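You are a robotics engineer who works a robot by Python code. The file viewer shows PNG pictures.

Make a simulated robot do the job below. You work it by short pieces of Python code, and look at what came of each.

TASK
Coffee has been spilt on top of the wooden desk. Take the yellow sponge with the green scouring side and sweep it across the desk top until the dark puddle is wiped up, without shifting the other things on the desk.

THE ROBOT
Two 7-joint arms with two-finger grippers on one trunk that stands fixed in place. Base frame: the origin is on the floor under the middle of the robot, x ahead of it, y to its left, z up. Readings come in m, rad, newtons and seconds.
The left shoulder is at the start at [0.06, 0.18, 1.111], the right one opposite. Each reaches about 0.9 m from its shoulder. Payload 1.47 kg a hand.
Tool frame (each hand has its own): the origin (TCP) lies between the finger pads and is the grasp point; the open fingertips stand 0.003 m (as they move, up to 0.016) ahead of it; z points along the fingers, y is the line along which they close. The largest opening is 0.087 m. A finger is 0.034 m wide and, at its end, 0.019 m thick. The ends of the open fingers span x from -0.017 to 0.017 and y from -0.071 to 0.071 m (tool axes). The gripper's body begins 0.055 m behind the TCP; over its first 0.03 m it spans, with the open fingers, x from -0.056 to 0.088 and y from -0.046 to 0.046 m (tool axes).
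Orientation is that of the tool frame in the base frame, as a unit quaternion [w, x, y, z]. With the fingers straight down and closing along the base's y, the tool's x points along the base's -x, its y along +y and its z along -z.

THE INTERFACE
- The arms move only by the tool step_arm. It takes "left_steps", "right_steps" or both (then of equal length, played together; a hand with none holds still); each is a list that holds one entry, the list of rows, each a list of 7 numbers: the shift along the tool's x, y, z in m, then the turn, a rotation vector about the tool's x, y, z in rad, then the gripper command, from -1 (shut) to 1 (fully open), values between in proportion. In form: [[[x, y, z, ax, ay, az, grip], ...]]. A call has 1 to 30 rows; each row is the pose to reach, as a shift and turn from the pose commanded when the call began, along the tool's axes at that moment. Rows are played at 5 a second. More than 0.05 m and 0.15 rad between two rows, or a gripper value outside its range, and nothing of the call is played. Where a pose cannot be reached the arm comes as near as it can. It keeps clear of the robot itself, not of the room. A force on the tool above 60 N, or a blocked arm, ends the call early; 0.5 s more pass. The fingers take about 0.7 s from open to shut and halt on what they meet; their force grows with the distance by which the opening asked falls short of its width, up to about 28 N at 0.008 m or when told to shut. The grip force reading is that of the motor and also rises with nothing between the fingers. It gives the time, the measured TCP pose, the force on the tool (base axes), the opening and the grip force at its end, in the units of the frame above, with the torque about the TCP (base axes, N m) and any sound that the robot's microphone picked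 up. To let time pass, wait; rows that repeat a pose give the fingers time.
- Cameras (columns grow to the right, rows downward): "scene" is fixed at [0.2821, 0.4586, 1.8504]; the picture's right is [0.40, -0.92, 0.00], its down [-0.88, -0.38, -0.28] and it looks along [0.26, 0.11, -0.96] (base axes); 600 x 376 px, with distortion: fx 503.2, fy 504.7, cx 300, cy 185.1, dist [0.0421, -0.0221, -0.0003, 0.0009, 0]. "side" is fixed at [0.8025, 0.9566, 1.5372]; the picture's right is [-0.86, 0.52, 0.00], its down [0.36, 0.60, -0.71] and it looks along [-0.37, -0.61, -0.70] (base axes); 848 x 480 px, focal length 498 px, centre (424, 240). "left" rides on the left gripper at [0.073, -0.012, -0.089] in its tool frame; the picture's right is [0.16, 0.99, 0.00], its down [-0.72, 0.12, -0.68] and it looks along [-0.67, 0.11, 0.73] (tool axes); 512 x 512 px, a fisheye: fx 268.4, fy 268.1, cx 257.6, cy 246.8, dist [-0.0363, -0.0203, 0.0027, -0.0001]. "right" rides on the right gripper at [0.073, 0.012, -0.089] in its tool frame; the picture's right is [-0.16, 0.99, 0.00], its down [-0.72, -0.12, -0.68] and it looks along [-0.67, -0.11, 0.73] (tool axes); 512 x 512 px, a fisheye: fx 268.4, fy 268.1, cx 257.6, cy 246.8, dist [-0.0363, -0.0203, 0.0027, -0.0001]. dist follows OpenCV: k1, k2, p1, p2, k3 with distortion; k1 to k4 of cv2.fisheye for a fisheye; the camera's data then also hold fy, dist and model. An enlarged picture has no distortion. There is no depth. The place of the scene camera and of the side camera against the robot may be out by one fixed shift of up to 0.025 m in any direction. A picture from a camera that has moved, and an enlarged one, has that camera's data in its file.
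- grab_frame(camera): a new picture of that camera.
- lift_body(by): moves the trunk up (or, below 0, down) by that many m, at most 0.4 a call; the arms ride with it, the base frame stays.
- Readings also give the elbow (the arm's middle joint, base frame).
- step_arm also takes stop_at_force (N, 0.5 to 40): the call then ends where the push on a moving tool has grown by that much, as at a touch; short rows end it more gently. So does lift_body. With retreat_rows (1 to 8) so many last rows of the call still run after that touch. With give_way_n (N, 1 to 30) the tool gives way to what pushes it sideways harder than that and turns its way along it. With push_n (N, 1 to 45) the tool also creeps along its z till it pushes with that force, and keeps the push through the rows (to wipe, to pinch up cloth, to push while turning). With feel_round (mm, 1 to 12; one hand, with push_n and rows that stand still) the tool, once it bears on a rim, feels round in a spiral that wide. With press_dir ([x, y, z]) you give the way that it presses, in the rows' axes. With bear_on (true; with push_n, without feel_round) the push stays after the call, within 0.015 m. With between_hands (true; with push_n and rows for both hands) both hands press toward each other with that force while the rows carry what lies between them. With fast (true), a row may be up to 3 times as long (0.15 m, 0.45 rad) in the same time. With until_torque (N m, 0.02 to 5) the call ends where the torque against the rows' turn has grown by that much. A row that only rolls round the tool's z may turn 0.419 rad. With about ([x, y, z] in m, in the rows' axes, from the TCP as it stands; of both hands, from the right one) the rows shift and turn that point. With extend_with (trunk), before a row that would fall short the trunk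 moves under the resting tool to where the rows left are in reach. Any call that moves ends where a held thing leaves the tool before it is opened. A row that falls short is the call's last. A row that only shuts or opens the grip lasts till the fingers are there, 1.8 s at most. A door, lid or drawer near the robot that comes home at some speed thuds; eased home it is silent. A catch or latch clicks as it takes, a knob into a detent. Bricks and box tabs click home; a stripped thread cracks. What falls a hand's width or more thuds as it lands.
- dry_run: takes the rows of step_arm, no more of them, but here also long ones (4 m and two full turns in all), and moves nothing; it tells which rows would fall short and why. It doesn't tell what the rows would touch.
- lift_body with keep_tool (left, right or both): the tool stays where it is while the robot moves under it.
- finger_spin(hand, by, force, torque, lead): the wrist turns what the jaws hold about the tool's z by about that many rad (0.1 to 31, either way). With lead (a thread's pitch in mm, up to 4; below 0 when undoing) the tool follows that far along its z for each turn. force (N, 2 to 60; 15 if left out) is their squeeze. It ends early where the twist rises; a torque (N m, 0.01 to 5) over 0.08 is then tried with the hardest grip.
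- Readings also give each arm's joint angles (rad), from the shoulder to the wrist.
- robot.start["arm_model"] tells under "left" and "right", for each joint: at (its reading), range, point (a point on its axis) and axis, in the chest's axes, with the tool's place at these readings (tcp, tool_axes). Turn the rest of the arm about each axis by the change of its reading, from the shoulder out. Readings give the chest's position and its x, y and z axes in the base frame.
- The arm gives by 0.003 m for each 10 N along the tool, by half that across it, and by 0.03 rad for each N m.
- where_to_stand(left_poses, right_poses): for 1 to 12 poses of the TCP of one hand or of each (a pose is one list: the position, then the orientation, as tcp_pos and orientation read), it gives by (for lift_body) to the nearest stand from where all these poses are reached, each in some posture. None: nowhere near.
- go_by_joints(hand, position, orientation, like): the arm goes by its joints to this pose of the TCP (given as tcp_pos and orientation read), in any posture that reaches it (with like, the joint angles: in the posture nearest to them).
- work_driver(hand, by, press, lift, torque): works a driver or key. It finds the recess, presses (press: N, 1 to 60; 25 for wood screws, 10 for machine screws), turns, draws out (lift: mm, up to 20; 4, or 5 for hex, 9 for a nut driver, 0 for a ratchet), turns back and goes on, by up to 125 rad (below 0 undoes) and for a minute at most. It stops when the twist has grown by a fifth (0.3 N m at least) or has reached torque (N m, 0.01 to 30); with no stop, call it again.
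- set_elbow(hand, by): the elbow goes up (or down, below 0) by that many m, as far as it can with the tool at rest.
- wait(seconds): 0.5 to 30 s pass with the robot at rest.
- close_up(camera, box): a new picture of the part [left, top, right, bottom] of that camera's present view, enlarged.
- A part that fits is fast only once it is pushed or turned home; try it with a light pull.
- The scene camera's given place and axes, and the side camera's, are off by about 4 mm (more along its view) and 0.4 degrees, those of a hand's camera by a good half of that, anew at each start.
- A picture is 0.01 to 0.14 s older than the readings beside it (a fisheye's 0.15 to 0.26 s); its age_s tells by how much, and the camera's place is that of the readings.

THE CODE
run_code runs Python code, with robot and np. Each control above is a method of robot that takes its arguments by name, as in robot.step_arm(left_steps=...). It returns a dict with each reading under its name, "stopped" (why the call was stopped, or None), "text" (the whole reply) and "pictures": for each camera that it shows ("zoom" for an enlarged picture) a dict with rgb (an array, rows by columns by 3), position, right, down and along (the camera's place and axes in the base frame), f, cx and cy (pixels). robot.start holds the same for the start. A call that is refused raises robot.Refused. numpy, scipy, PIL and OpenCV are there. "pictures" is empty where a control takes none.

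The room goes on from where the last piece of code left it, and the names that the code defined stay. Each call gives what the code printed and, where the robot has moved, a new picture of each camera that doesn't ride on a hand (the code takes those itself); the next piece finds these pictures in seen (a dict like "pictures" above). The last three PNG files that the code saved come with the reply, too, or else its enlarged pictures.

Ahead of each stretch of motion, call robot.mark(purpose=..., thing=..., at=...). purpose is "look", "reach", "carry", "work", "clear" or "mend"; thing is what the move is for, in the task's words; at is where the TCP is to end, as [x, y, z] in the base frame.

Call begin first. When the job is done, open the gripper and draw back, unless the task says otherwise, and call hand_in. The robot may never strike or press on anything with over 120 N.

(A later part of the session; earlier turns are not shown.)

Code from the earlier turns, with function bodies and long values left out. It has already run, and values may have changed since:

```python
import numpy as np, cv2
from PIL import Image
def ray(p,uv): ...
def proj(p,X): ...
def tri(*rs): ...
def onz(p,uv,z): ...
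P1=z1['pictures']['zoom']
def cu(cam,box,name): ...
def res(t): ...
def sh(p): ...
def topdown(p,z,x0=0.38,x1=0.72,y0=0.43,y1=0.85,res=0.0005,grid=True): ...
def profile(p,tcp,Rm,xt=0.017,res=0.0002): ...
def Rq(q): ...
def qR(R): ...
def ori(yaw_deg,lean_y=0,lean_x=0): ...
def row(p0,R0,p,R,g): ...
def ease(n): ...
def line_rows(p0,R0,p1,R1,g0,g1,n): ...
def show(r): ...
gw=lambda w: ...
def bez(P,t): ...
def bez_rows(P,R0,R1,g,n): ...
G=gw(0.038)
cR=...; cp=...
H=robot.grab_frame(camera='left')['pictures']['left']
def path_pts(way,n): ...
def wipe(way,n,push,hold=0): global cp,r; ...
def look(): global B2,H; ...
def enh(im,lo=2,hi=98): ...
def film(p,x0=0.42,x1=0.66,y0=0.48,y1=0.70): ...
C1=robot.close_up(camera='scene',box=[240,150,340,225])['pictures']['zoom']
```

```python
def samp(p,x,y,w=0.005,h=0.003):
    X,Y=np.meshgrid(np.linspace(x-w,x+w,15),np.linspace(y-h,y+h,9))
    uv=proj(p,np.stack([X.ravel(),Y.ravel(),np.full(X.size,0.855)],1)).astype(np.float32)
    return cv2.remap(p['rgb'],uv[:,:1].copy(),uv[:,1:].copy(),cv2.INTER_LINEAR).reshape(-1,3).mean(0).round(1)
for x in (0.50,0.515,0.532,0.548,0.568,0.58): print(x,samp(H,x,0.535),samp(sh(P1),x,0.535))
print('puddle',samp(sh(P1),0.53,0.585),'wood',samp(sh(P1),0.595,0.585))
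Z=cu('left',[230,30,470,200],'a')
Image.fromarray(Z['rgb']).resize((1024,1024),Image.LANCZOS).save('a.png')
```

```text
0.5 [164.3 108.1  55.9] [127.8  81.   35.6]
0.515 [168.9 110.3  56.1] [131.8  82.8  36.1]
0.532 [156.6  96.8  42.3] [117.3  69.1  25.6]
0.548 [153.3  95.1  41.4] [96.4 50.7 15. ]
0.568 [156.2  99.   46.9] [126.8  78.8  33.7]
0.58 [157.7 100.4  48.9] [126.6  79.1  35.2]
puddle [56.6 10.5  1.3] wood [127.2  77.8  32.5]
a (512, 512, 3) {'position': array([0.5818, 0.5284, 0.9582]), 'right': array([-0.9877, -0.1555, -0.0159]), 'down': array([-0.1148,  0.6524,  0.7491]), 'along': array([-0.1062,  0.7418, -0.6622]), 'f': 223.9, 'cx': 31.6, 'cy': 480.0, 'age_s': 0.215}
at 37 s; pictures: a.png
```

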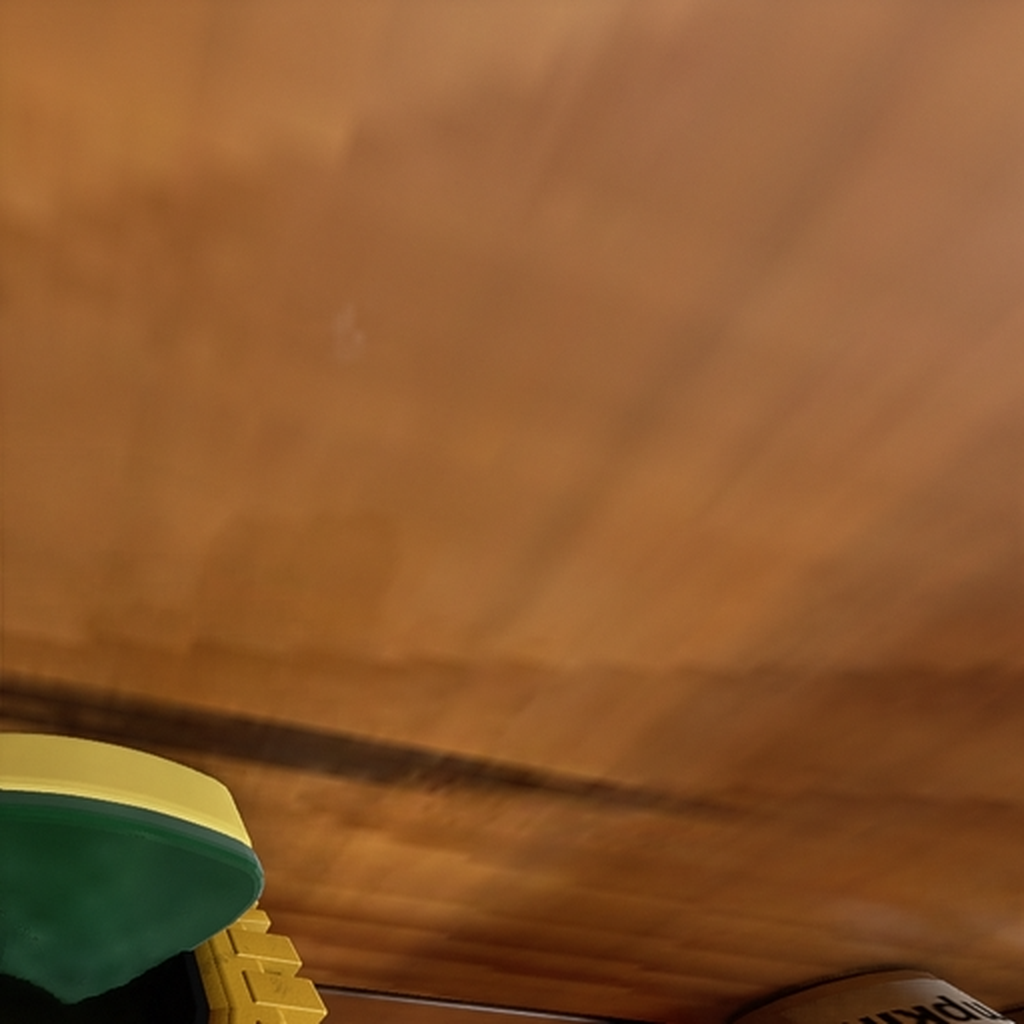

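```python
wipe([[0.58,0.59],[0.58,0.548],[0.56,0.548],[0.47,0.548],[0.452,0.555],[0.47,0.562],[0.565,0.562],[0.584,0.578],[0.565,0.594],[0.47,0.594],[0.452,0.601],[0.47,0.608],[0.572,0.608]],30,6)
look()
C1=robot.close_up(camera='scene',box=[240,150,340,225])['pictures']['zoom']
Image.fromarray(np.hstack([film(H),film(sh(C1))])).save('c.png')
for x in (0.50,0.515,0.532,0.548,0.568,0.58): print(x,samp(H,x,0.535))
```

```text
time: 43.4
left_tcp_pos: [0.5688, 0.6087, 0.8764]
left_orientation: [0.037, -0.704, 0.708, 0.039]
left_force: [-4.6, -0.3, 5.5]
left_torque: [-0.06, 0.16, -0.05]
left_gripper_width: 0.0423
left_grip_force: 12.6
left_joint angles: [0.485, 0.99, -0.403, 0.96, -0.028, 0.942, 0.916]
left_elbow: [0.3385, 0.3924, 1.2181]
right_tcp_pos: [0.4624, 0.0389, 1.1297]
right_orientation: [-0.001, 0.0, 1.0, 0.0]
right_force: [0.2, -0.1, -0.2]
right_torque: [0.0, 0.03, -0.03]
right_gripper_width: 0.0869
right_grip_force: 0.0
right_joint angles: [-0.677, 0.49, -0.096, 1.759, -0.274, 1.107, 0.738]
right_elbow: [0.2227, -0.1686, 1.4364]
left joints allow a turn about the tool's z of: [4.363, -2.443]
trunk travel left (down, up): [-0.11, 0.12]
chest position: [0.0295, -0.0005, 1.1127]
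chest axes: [[1.0, 0.0, 0.0006], [0.0, 1.0, 0.0004], [-0.0006, -0.0004, 1.0]]
b (480, 848, 3) {'position': array([0.8025, 0.9566, 1.5372]), 'right': array([-0.8556,  0.5177,  0.    ]), 'down': array([ 0.3638,  0.6013, -0.7114]), 'along': array([-0.3683, -0.6086, -0.7028]), 'f': 1706.0, 'cx': 300.6, 'cy': -102.9, 'age_s': 0.037}
0.5 [195.1 129.1  66.8]
0.515 [197.7 129.5  66.5]
0.532 [187.4 117.7  53.5]
0.548 [182.2 114.8  51.4]
0.568 [181.2 114.7  54.4]
0.58 [179.7 113.9  55.1]
at 43 s; pictures: scene, side, a.png, b.png, c.png
```

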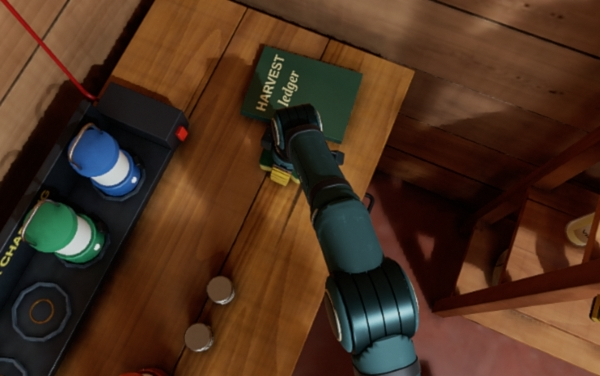

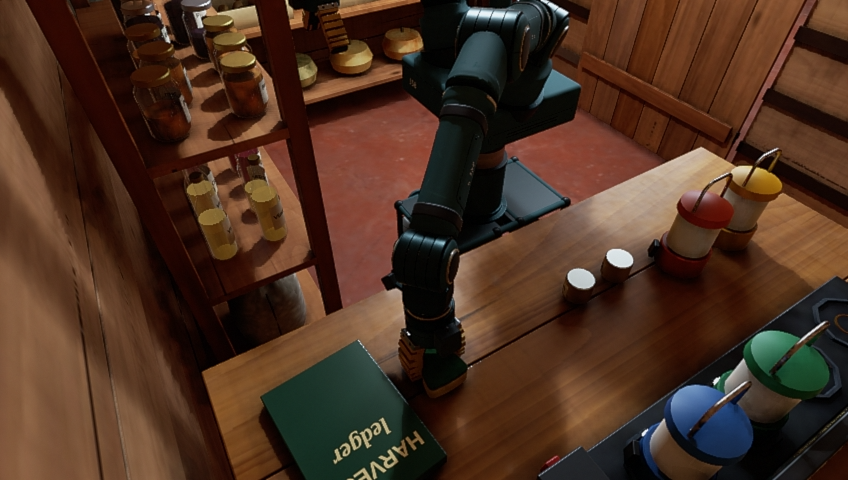

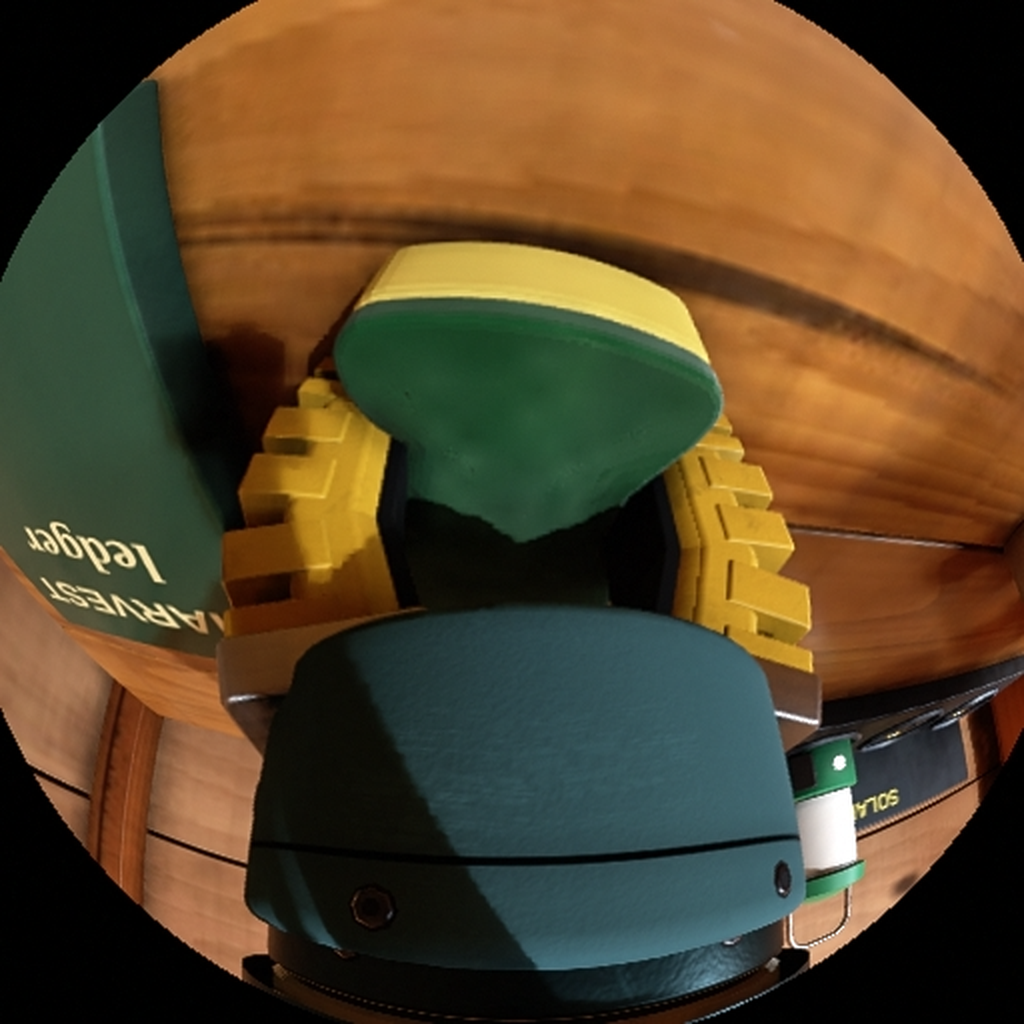

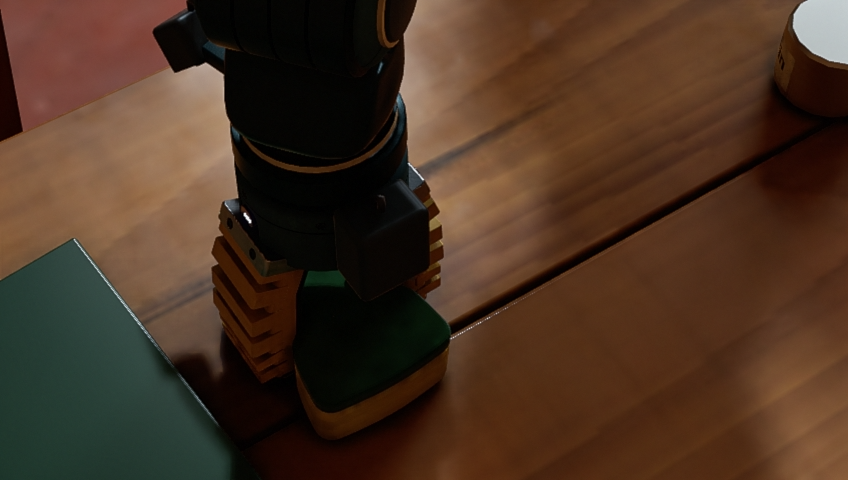

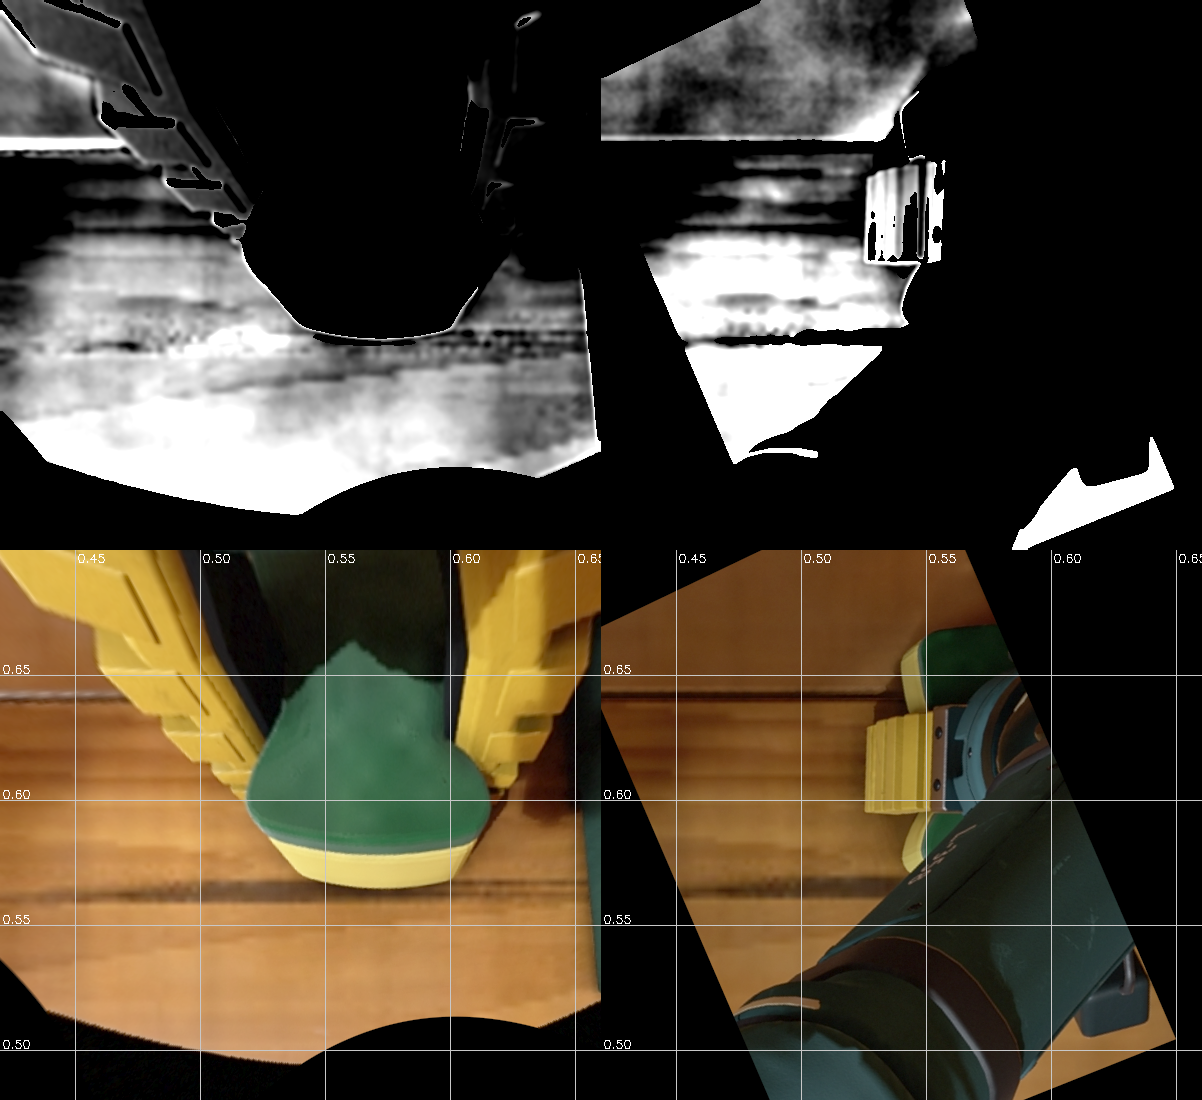

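```python
cp[2]=0.8745
PH=np.array([0.560,0.686,0.8765]);RH=ori(85,-6)
rows=bez_rows([cp,cp+[0,0.002,0.04],PH+[0,-0.003,0.04],PH],cR,RH,G,11)
d=robot.dry_run(left_steps=[rows]);print(d['text'])
if 'every row' in d['text']:
    robot.mark(purpose='carry',thing='yellow sponge',at=list(map(float,PH)))
    r=robot.step_arm(left_steps=[rows]);show(r);cp,cR=PH,RH
    H=robot.grab_frame(camera='left')['pictures']['left'];Image.fromarray(H['rgb']).resize((1024,1024),Image.LANCZOS).save('a.png')
    B2=cu('side',[390,330,550,460],'b')
```

```text
every row is in reach
stopped None t 45.8
  left_tcp_pos [0.5581, 0.6845, 0.8772]
  left_orientation [0.036, -0.675, 0.736, 0.034]
  left_force [0.4, -1.1, 0.8]
  left_torque [0.03, 0.02, 0.0]
  left_gripper_width 0.0417
  left_grip_force 11.1
  left_joint angles [0.677, 1.161, -0.346, 0.501, 0.002, 1.175, 0.716]
  chest position [0.0306, -0.0006, 1.1117]
b (480, 848, 3) {'position': array([0.8025, 0.9566, 1.5372]), 'right': array([-0.8556,  0.5177,  0.    ]), 'down': array([ 0.3638,  0.6013, -0.7114]), 'along': array([-0.3683, -0.6086, -0.7028]), 'f': 1837.2, 'cx': 254.2, 'cy': -332.3, 'age_s': 0.022}
at 46 s; pictures: scene, side, a.png, b.png
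```

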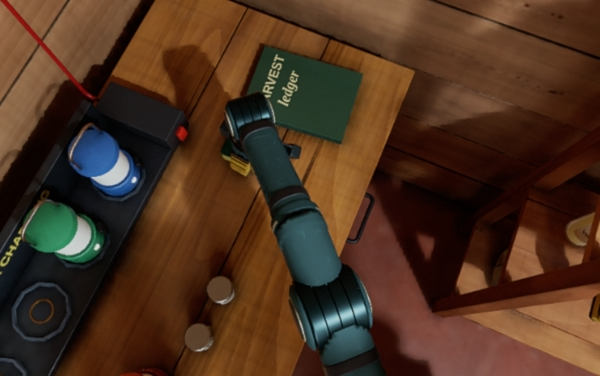

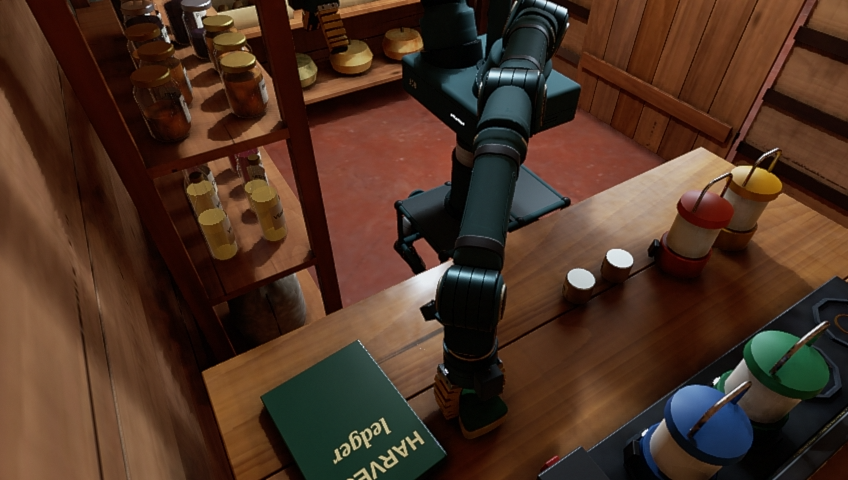

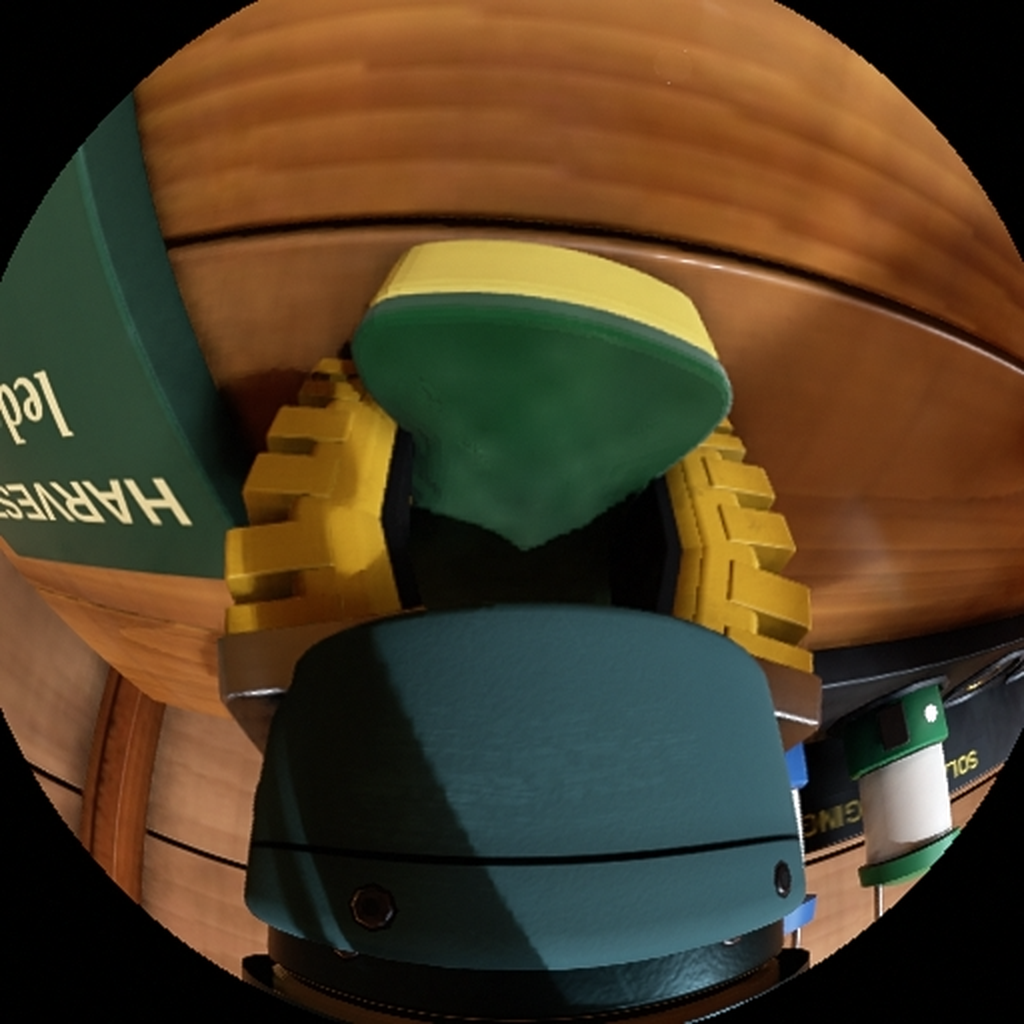

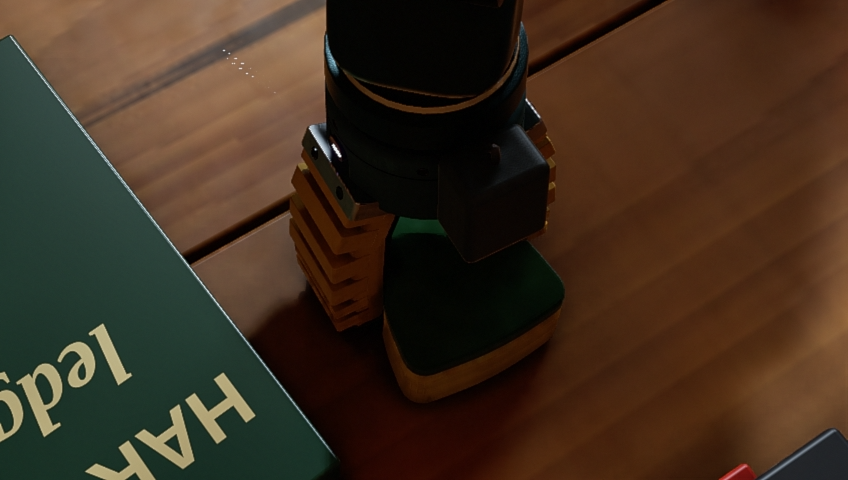

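```python
PE=np.array([0.43,0.50,1.07])
n=13
rows=[row(cp,cR,cp,cR,gw(0.069))]
for t in ease(n):
    p=bez([cp,cp+[0,-0.008,0.09],cp+[-0.03,-0.06,0.16],PE],t)
    rows.append(row(cp,cR,p,cR,gw(0.069) if p[2]<0.93 else 1))
d=robot.dry_run(left_steps=[rows]);print(d['text'])
if 'every row' in d['text']:
    robot.mark(purpose='clear',thing='yellow sponge',at=list(map(float,PE)))
    r=robot.step_arm(left_steps=[rows]);show(r);cp=PE
    H=robot.grab_frame(camera='left')['pictures']['left'];Image.fromarray(H['rgb']).resize((1024,1024),Image.LANCZOS).save('a.png')
    E1=cu('scene',[200,90,350,240],'b');E2=cu('side',[380,290,540,460],'c')
```

```text
every row is in reach
stopped None t 49.6
  left_tcp_pos [0.4272, 0.4996, 1.0701]
  left_orientation [0.038, -0.675, 0.736, 0.035]
  left_force [1.0, 0.1, -0.5]
  left_torque [0.0, 0.01, -0.04]
  left_gripper_width 0.0873
  left_grip_force 0.1
  left_joint angles [0.126, 0.23, -0.51, 1.792, -0.321, 0.899, 1.042]
  chest position [0.0305, -0.0005, 1.1116]
b (377, 600, 3) {'position': array([0.2821, 0.4586, 1.8504]), 'right': array([ 0.3959, -0.9183,  0.    ]), 'down': array([-0.8812, -0.3799, -0.2815]), 'along': array([ 0.2585,  0.1114, -0.9596]), 'f': 1268.5, 'cx': 362.9, 'cy': 238.5, 'age_s': 0.041}
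c (480, 848, 3) {'position': array([0.8025, 0.9566, 1.5372]), 'right': array([-0.8556,  0.5177,  0.    ]), 'down': array([ 0.3638,  0.6013, -0.7114]), 'along': array([-0.3683, -0.6086, -0.7028]), 'f': 1405.0, 'cx': 322.4, 'cy': -141.2, 'age_s': 0.043}
at 50 s; pictures: scene, side, a.png, b.png, c.png
```

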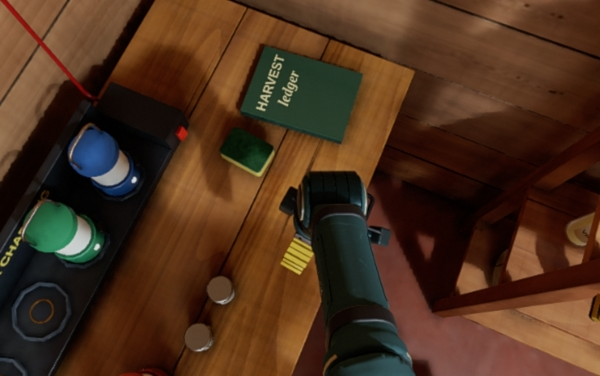

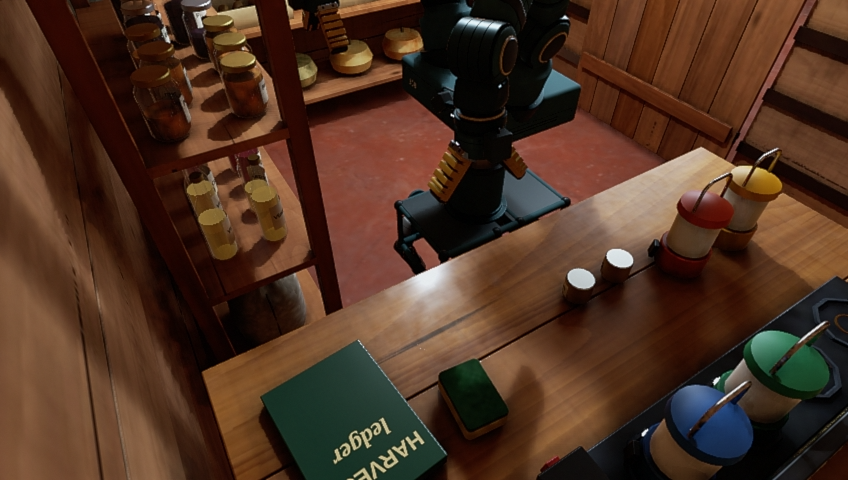

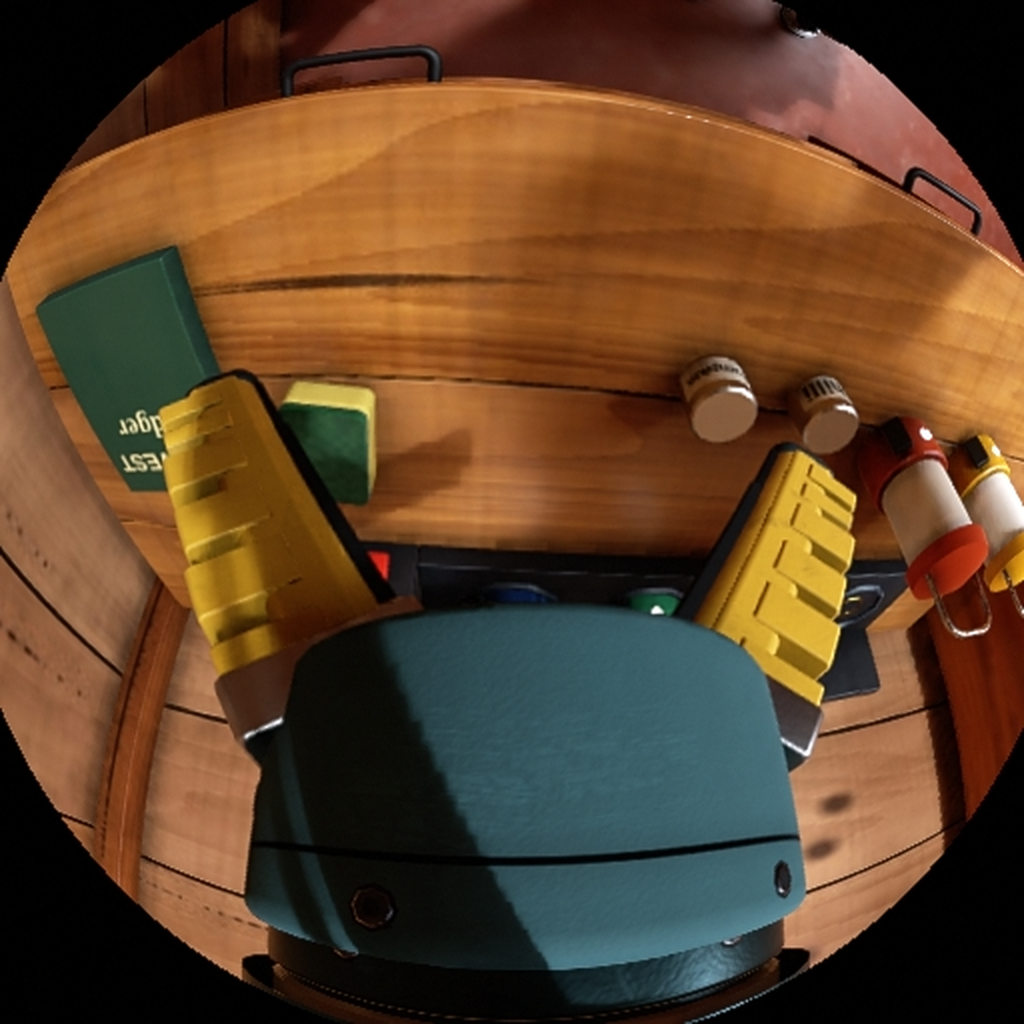

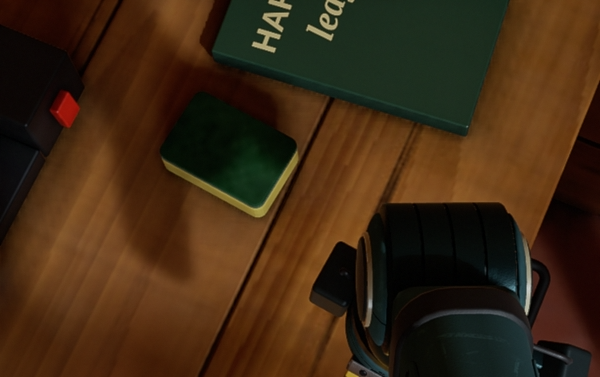

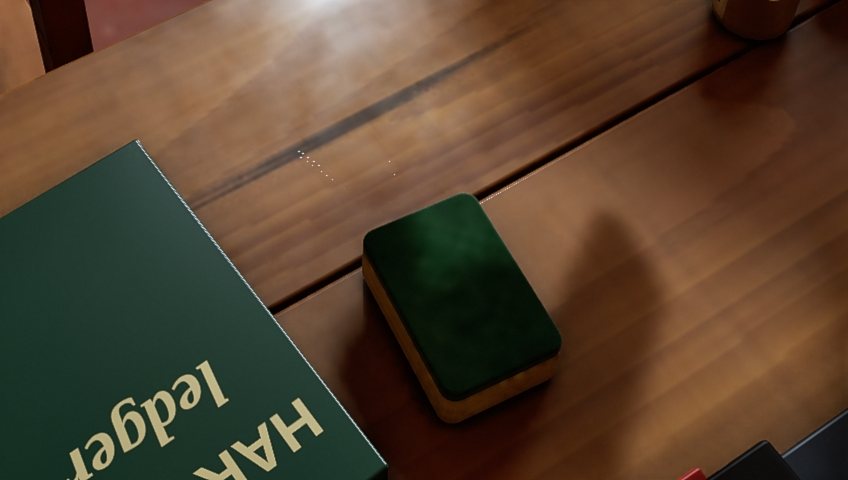

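Request:
hand_in()

```text
Handed in.
```

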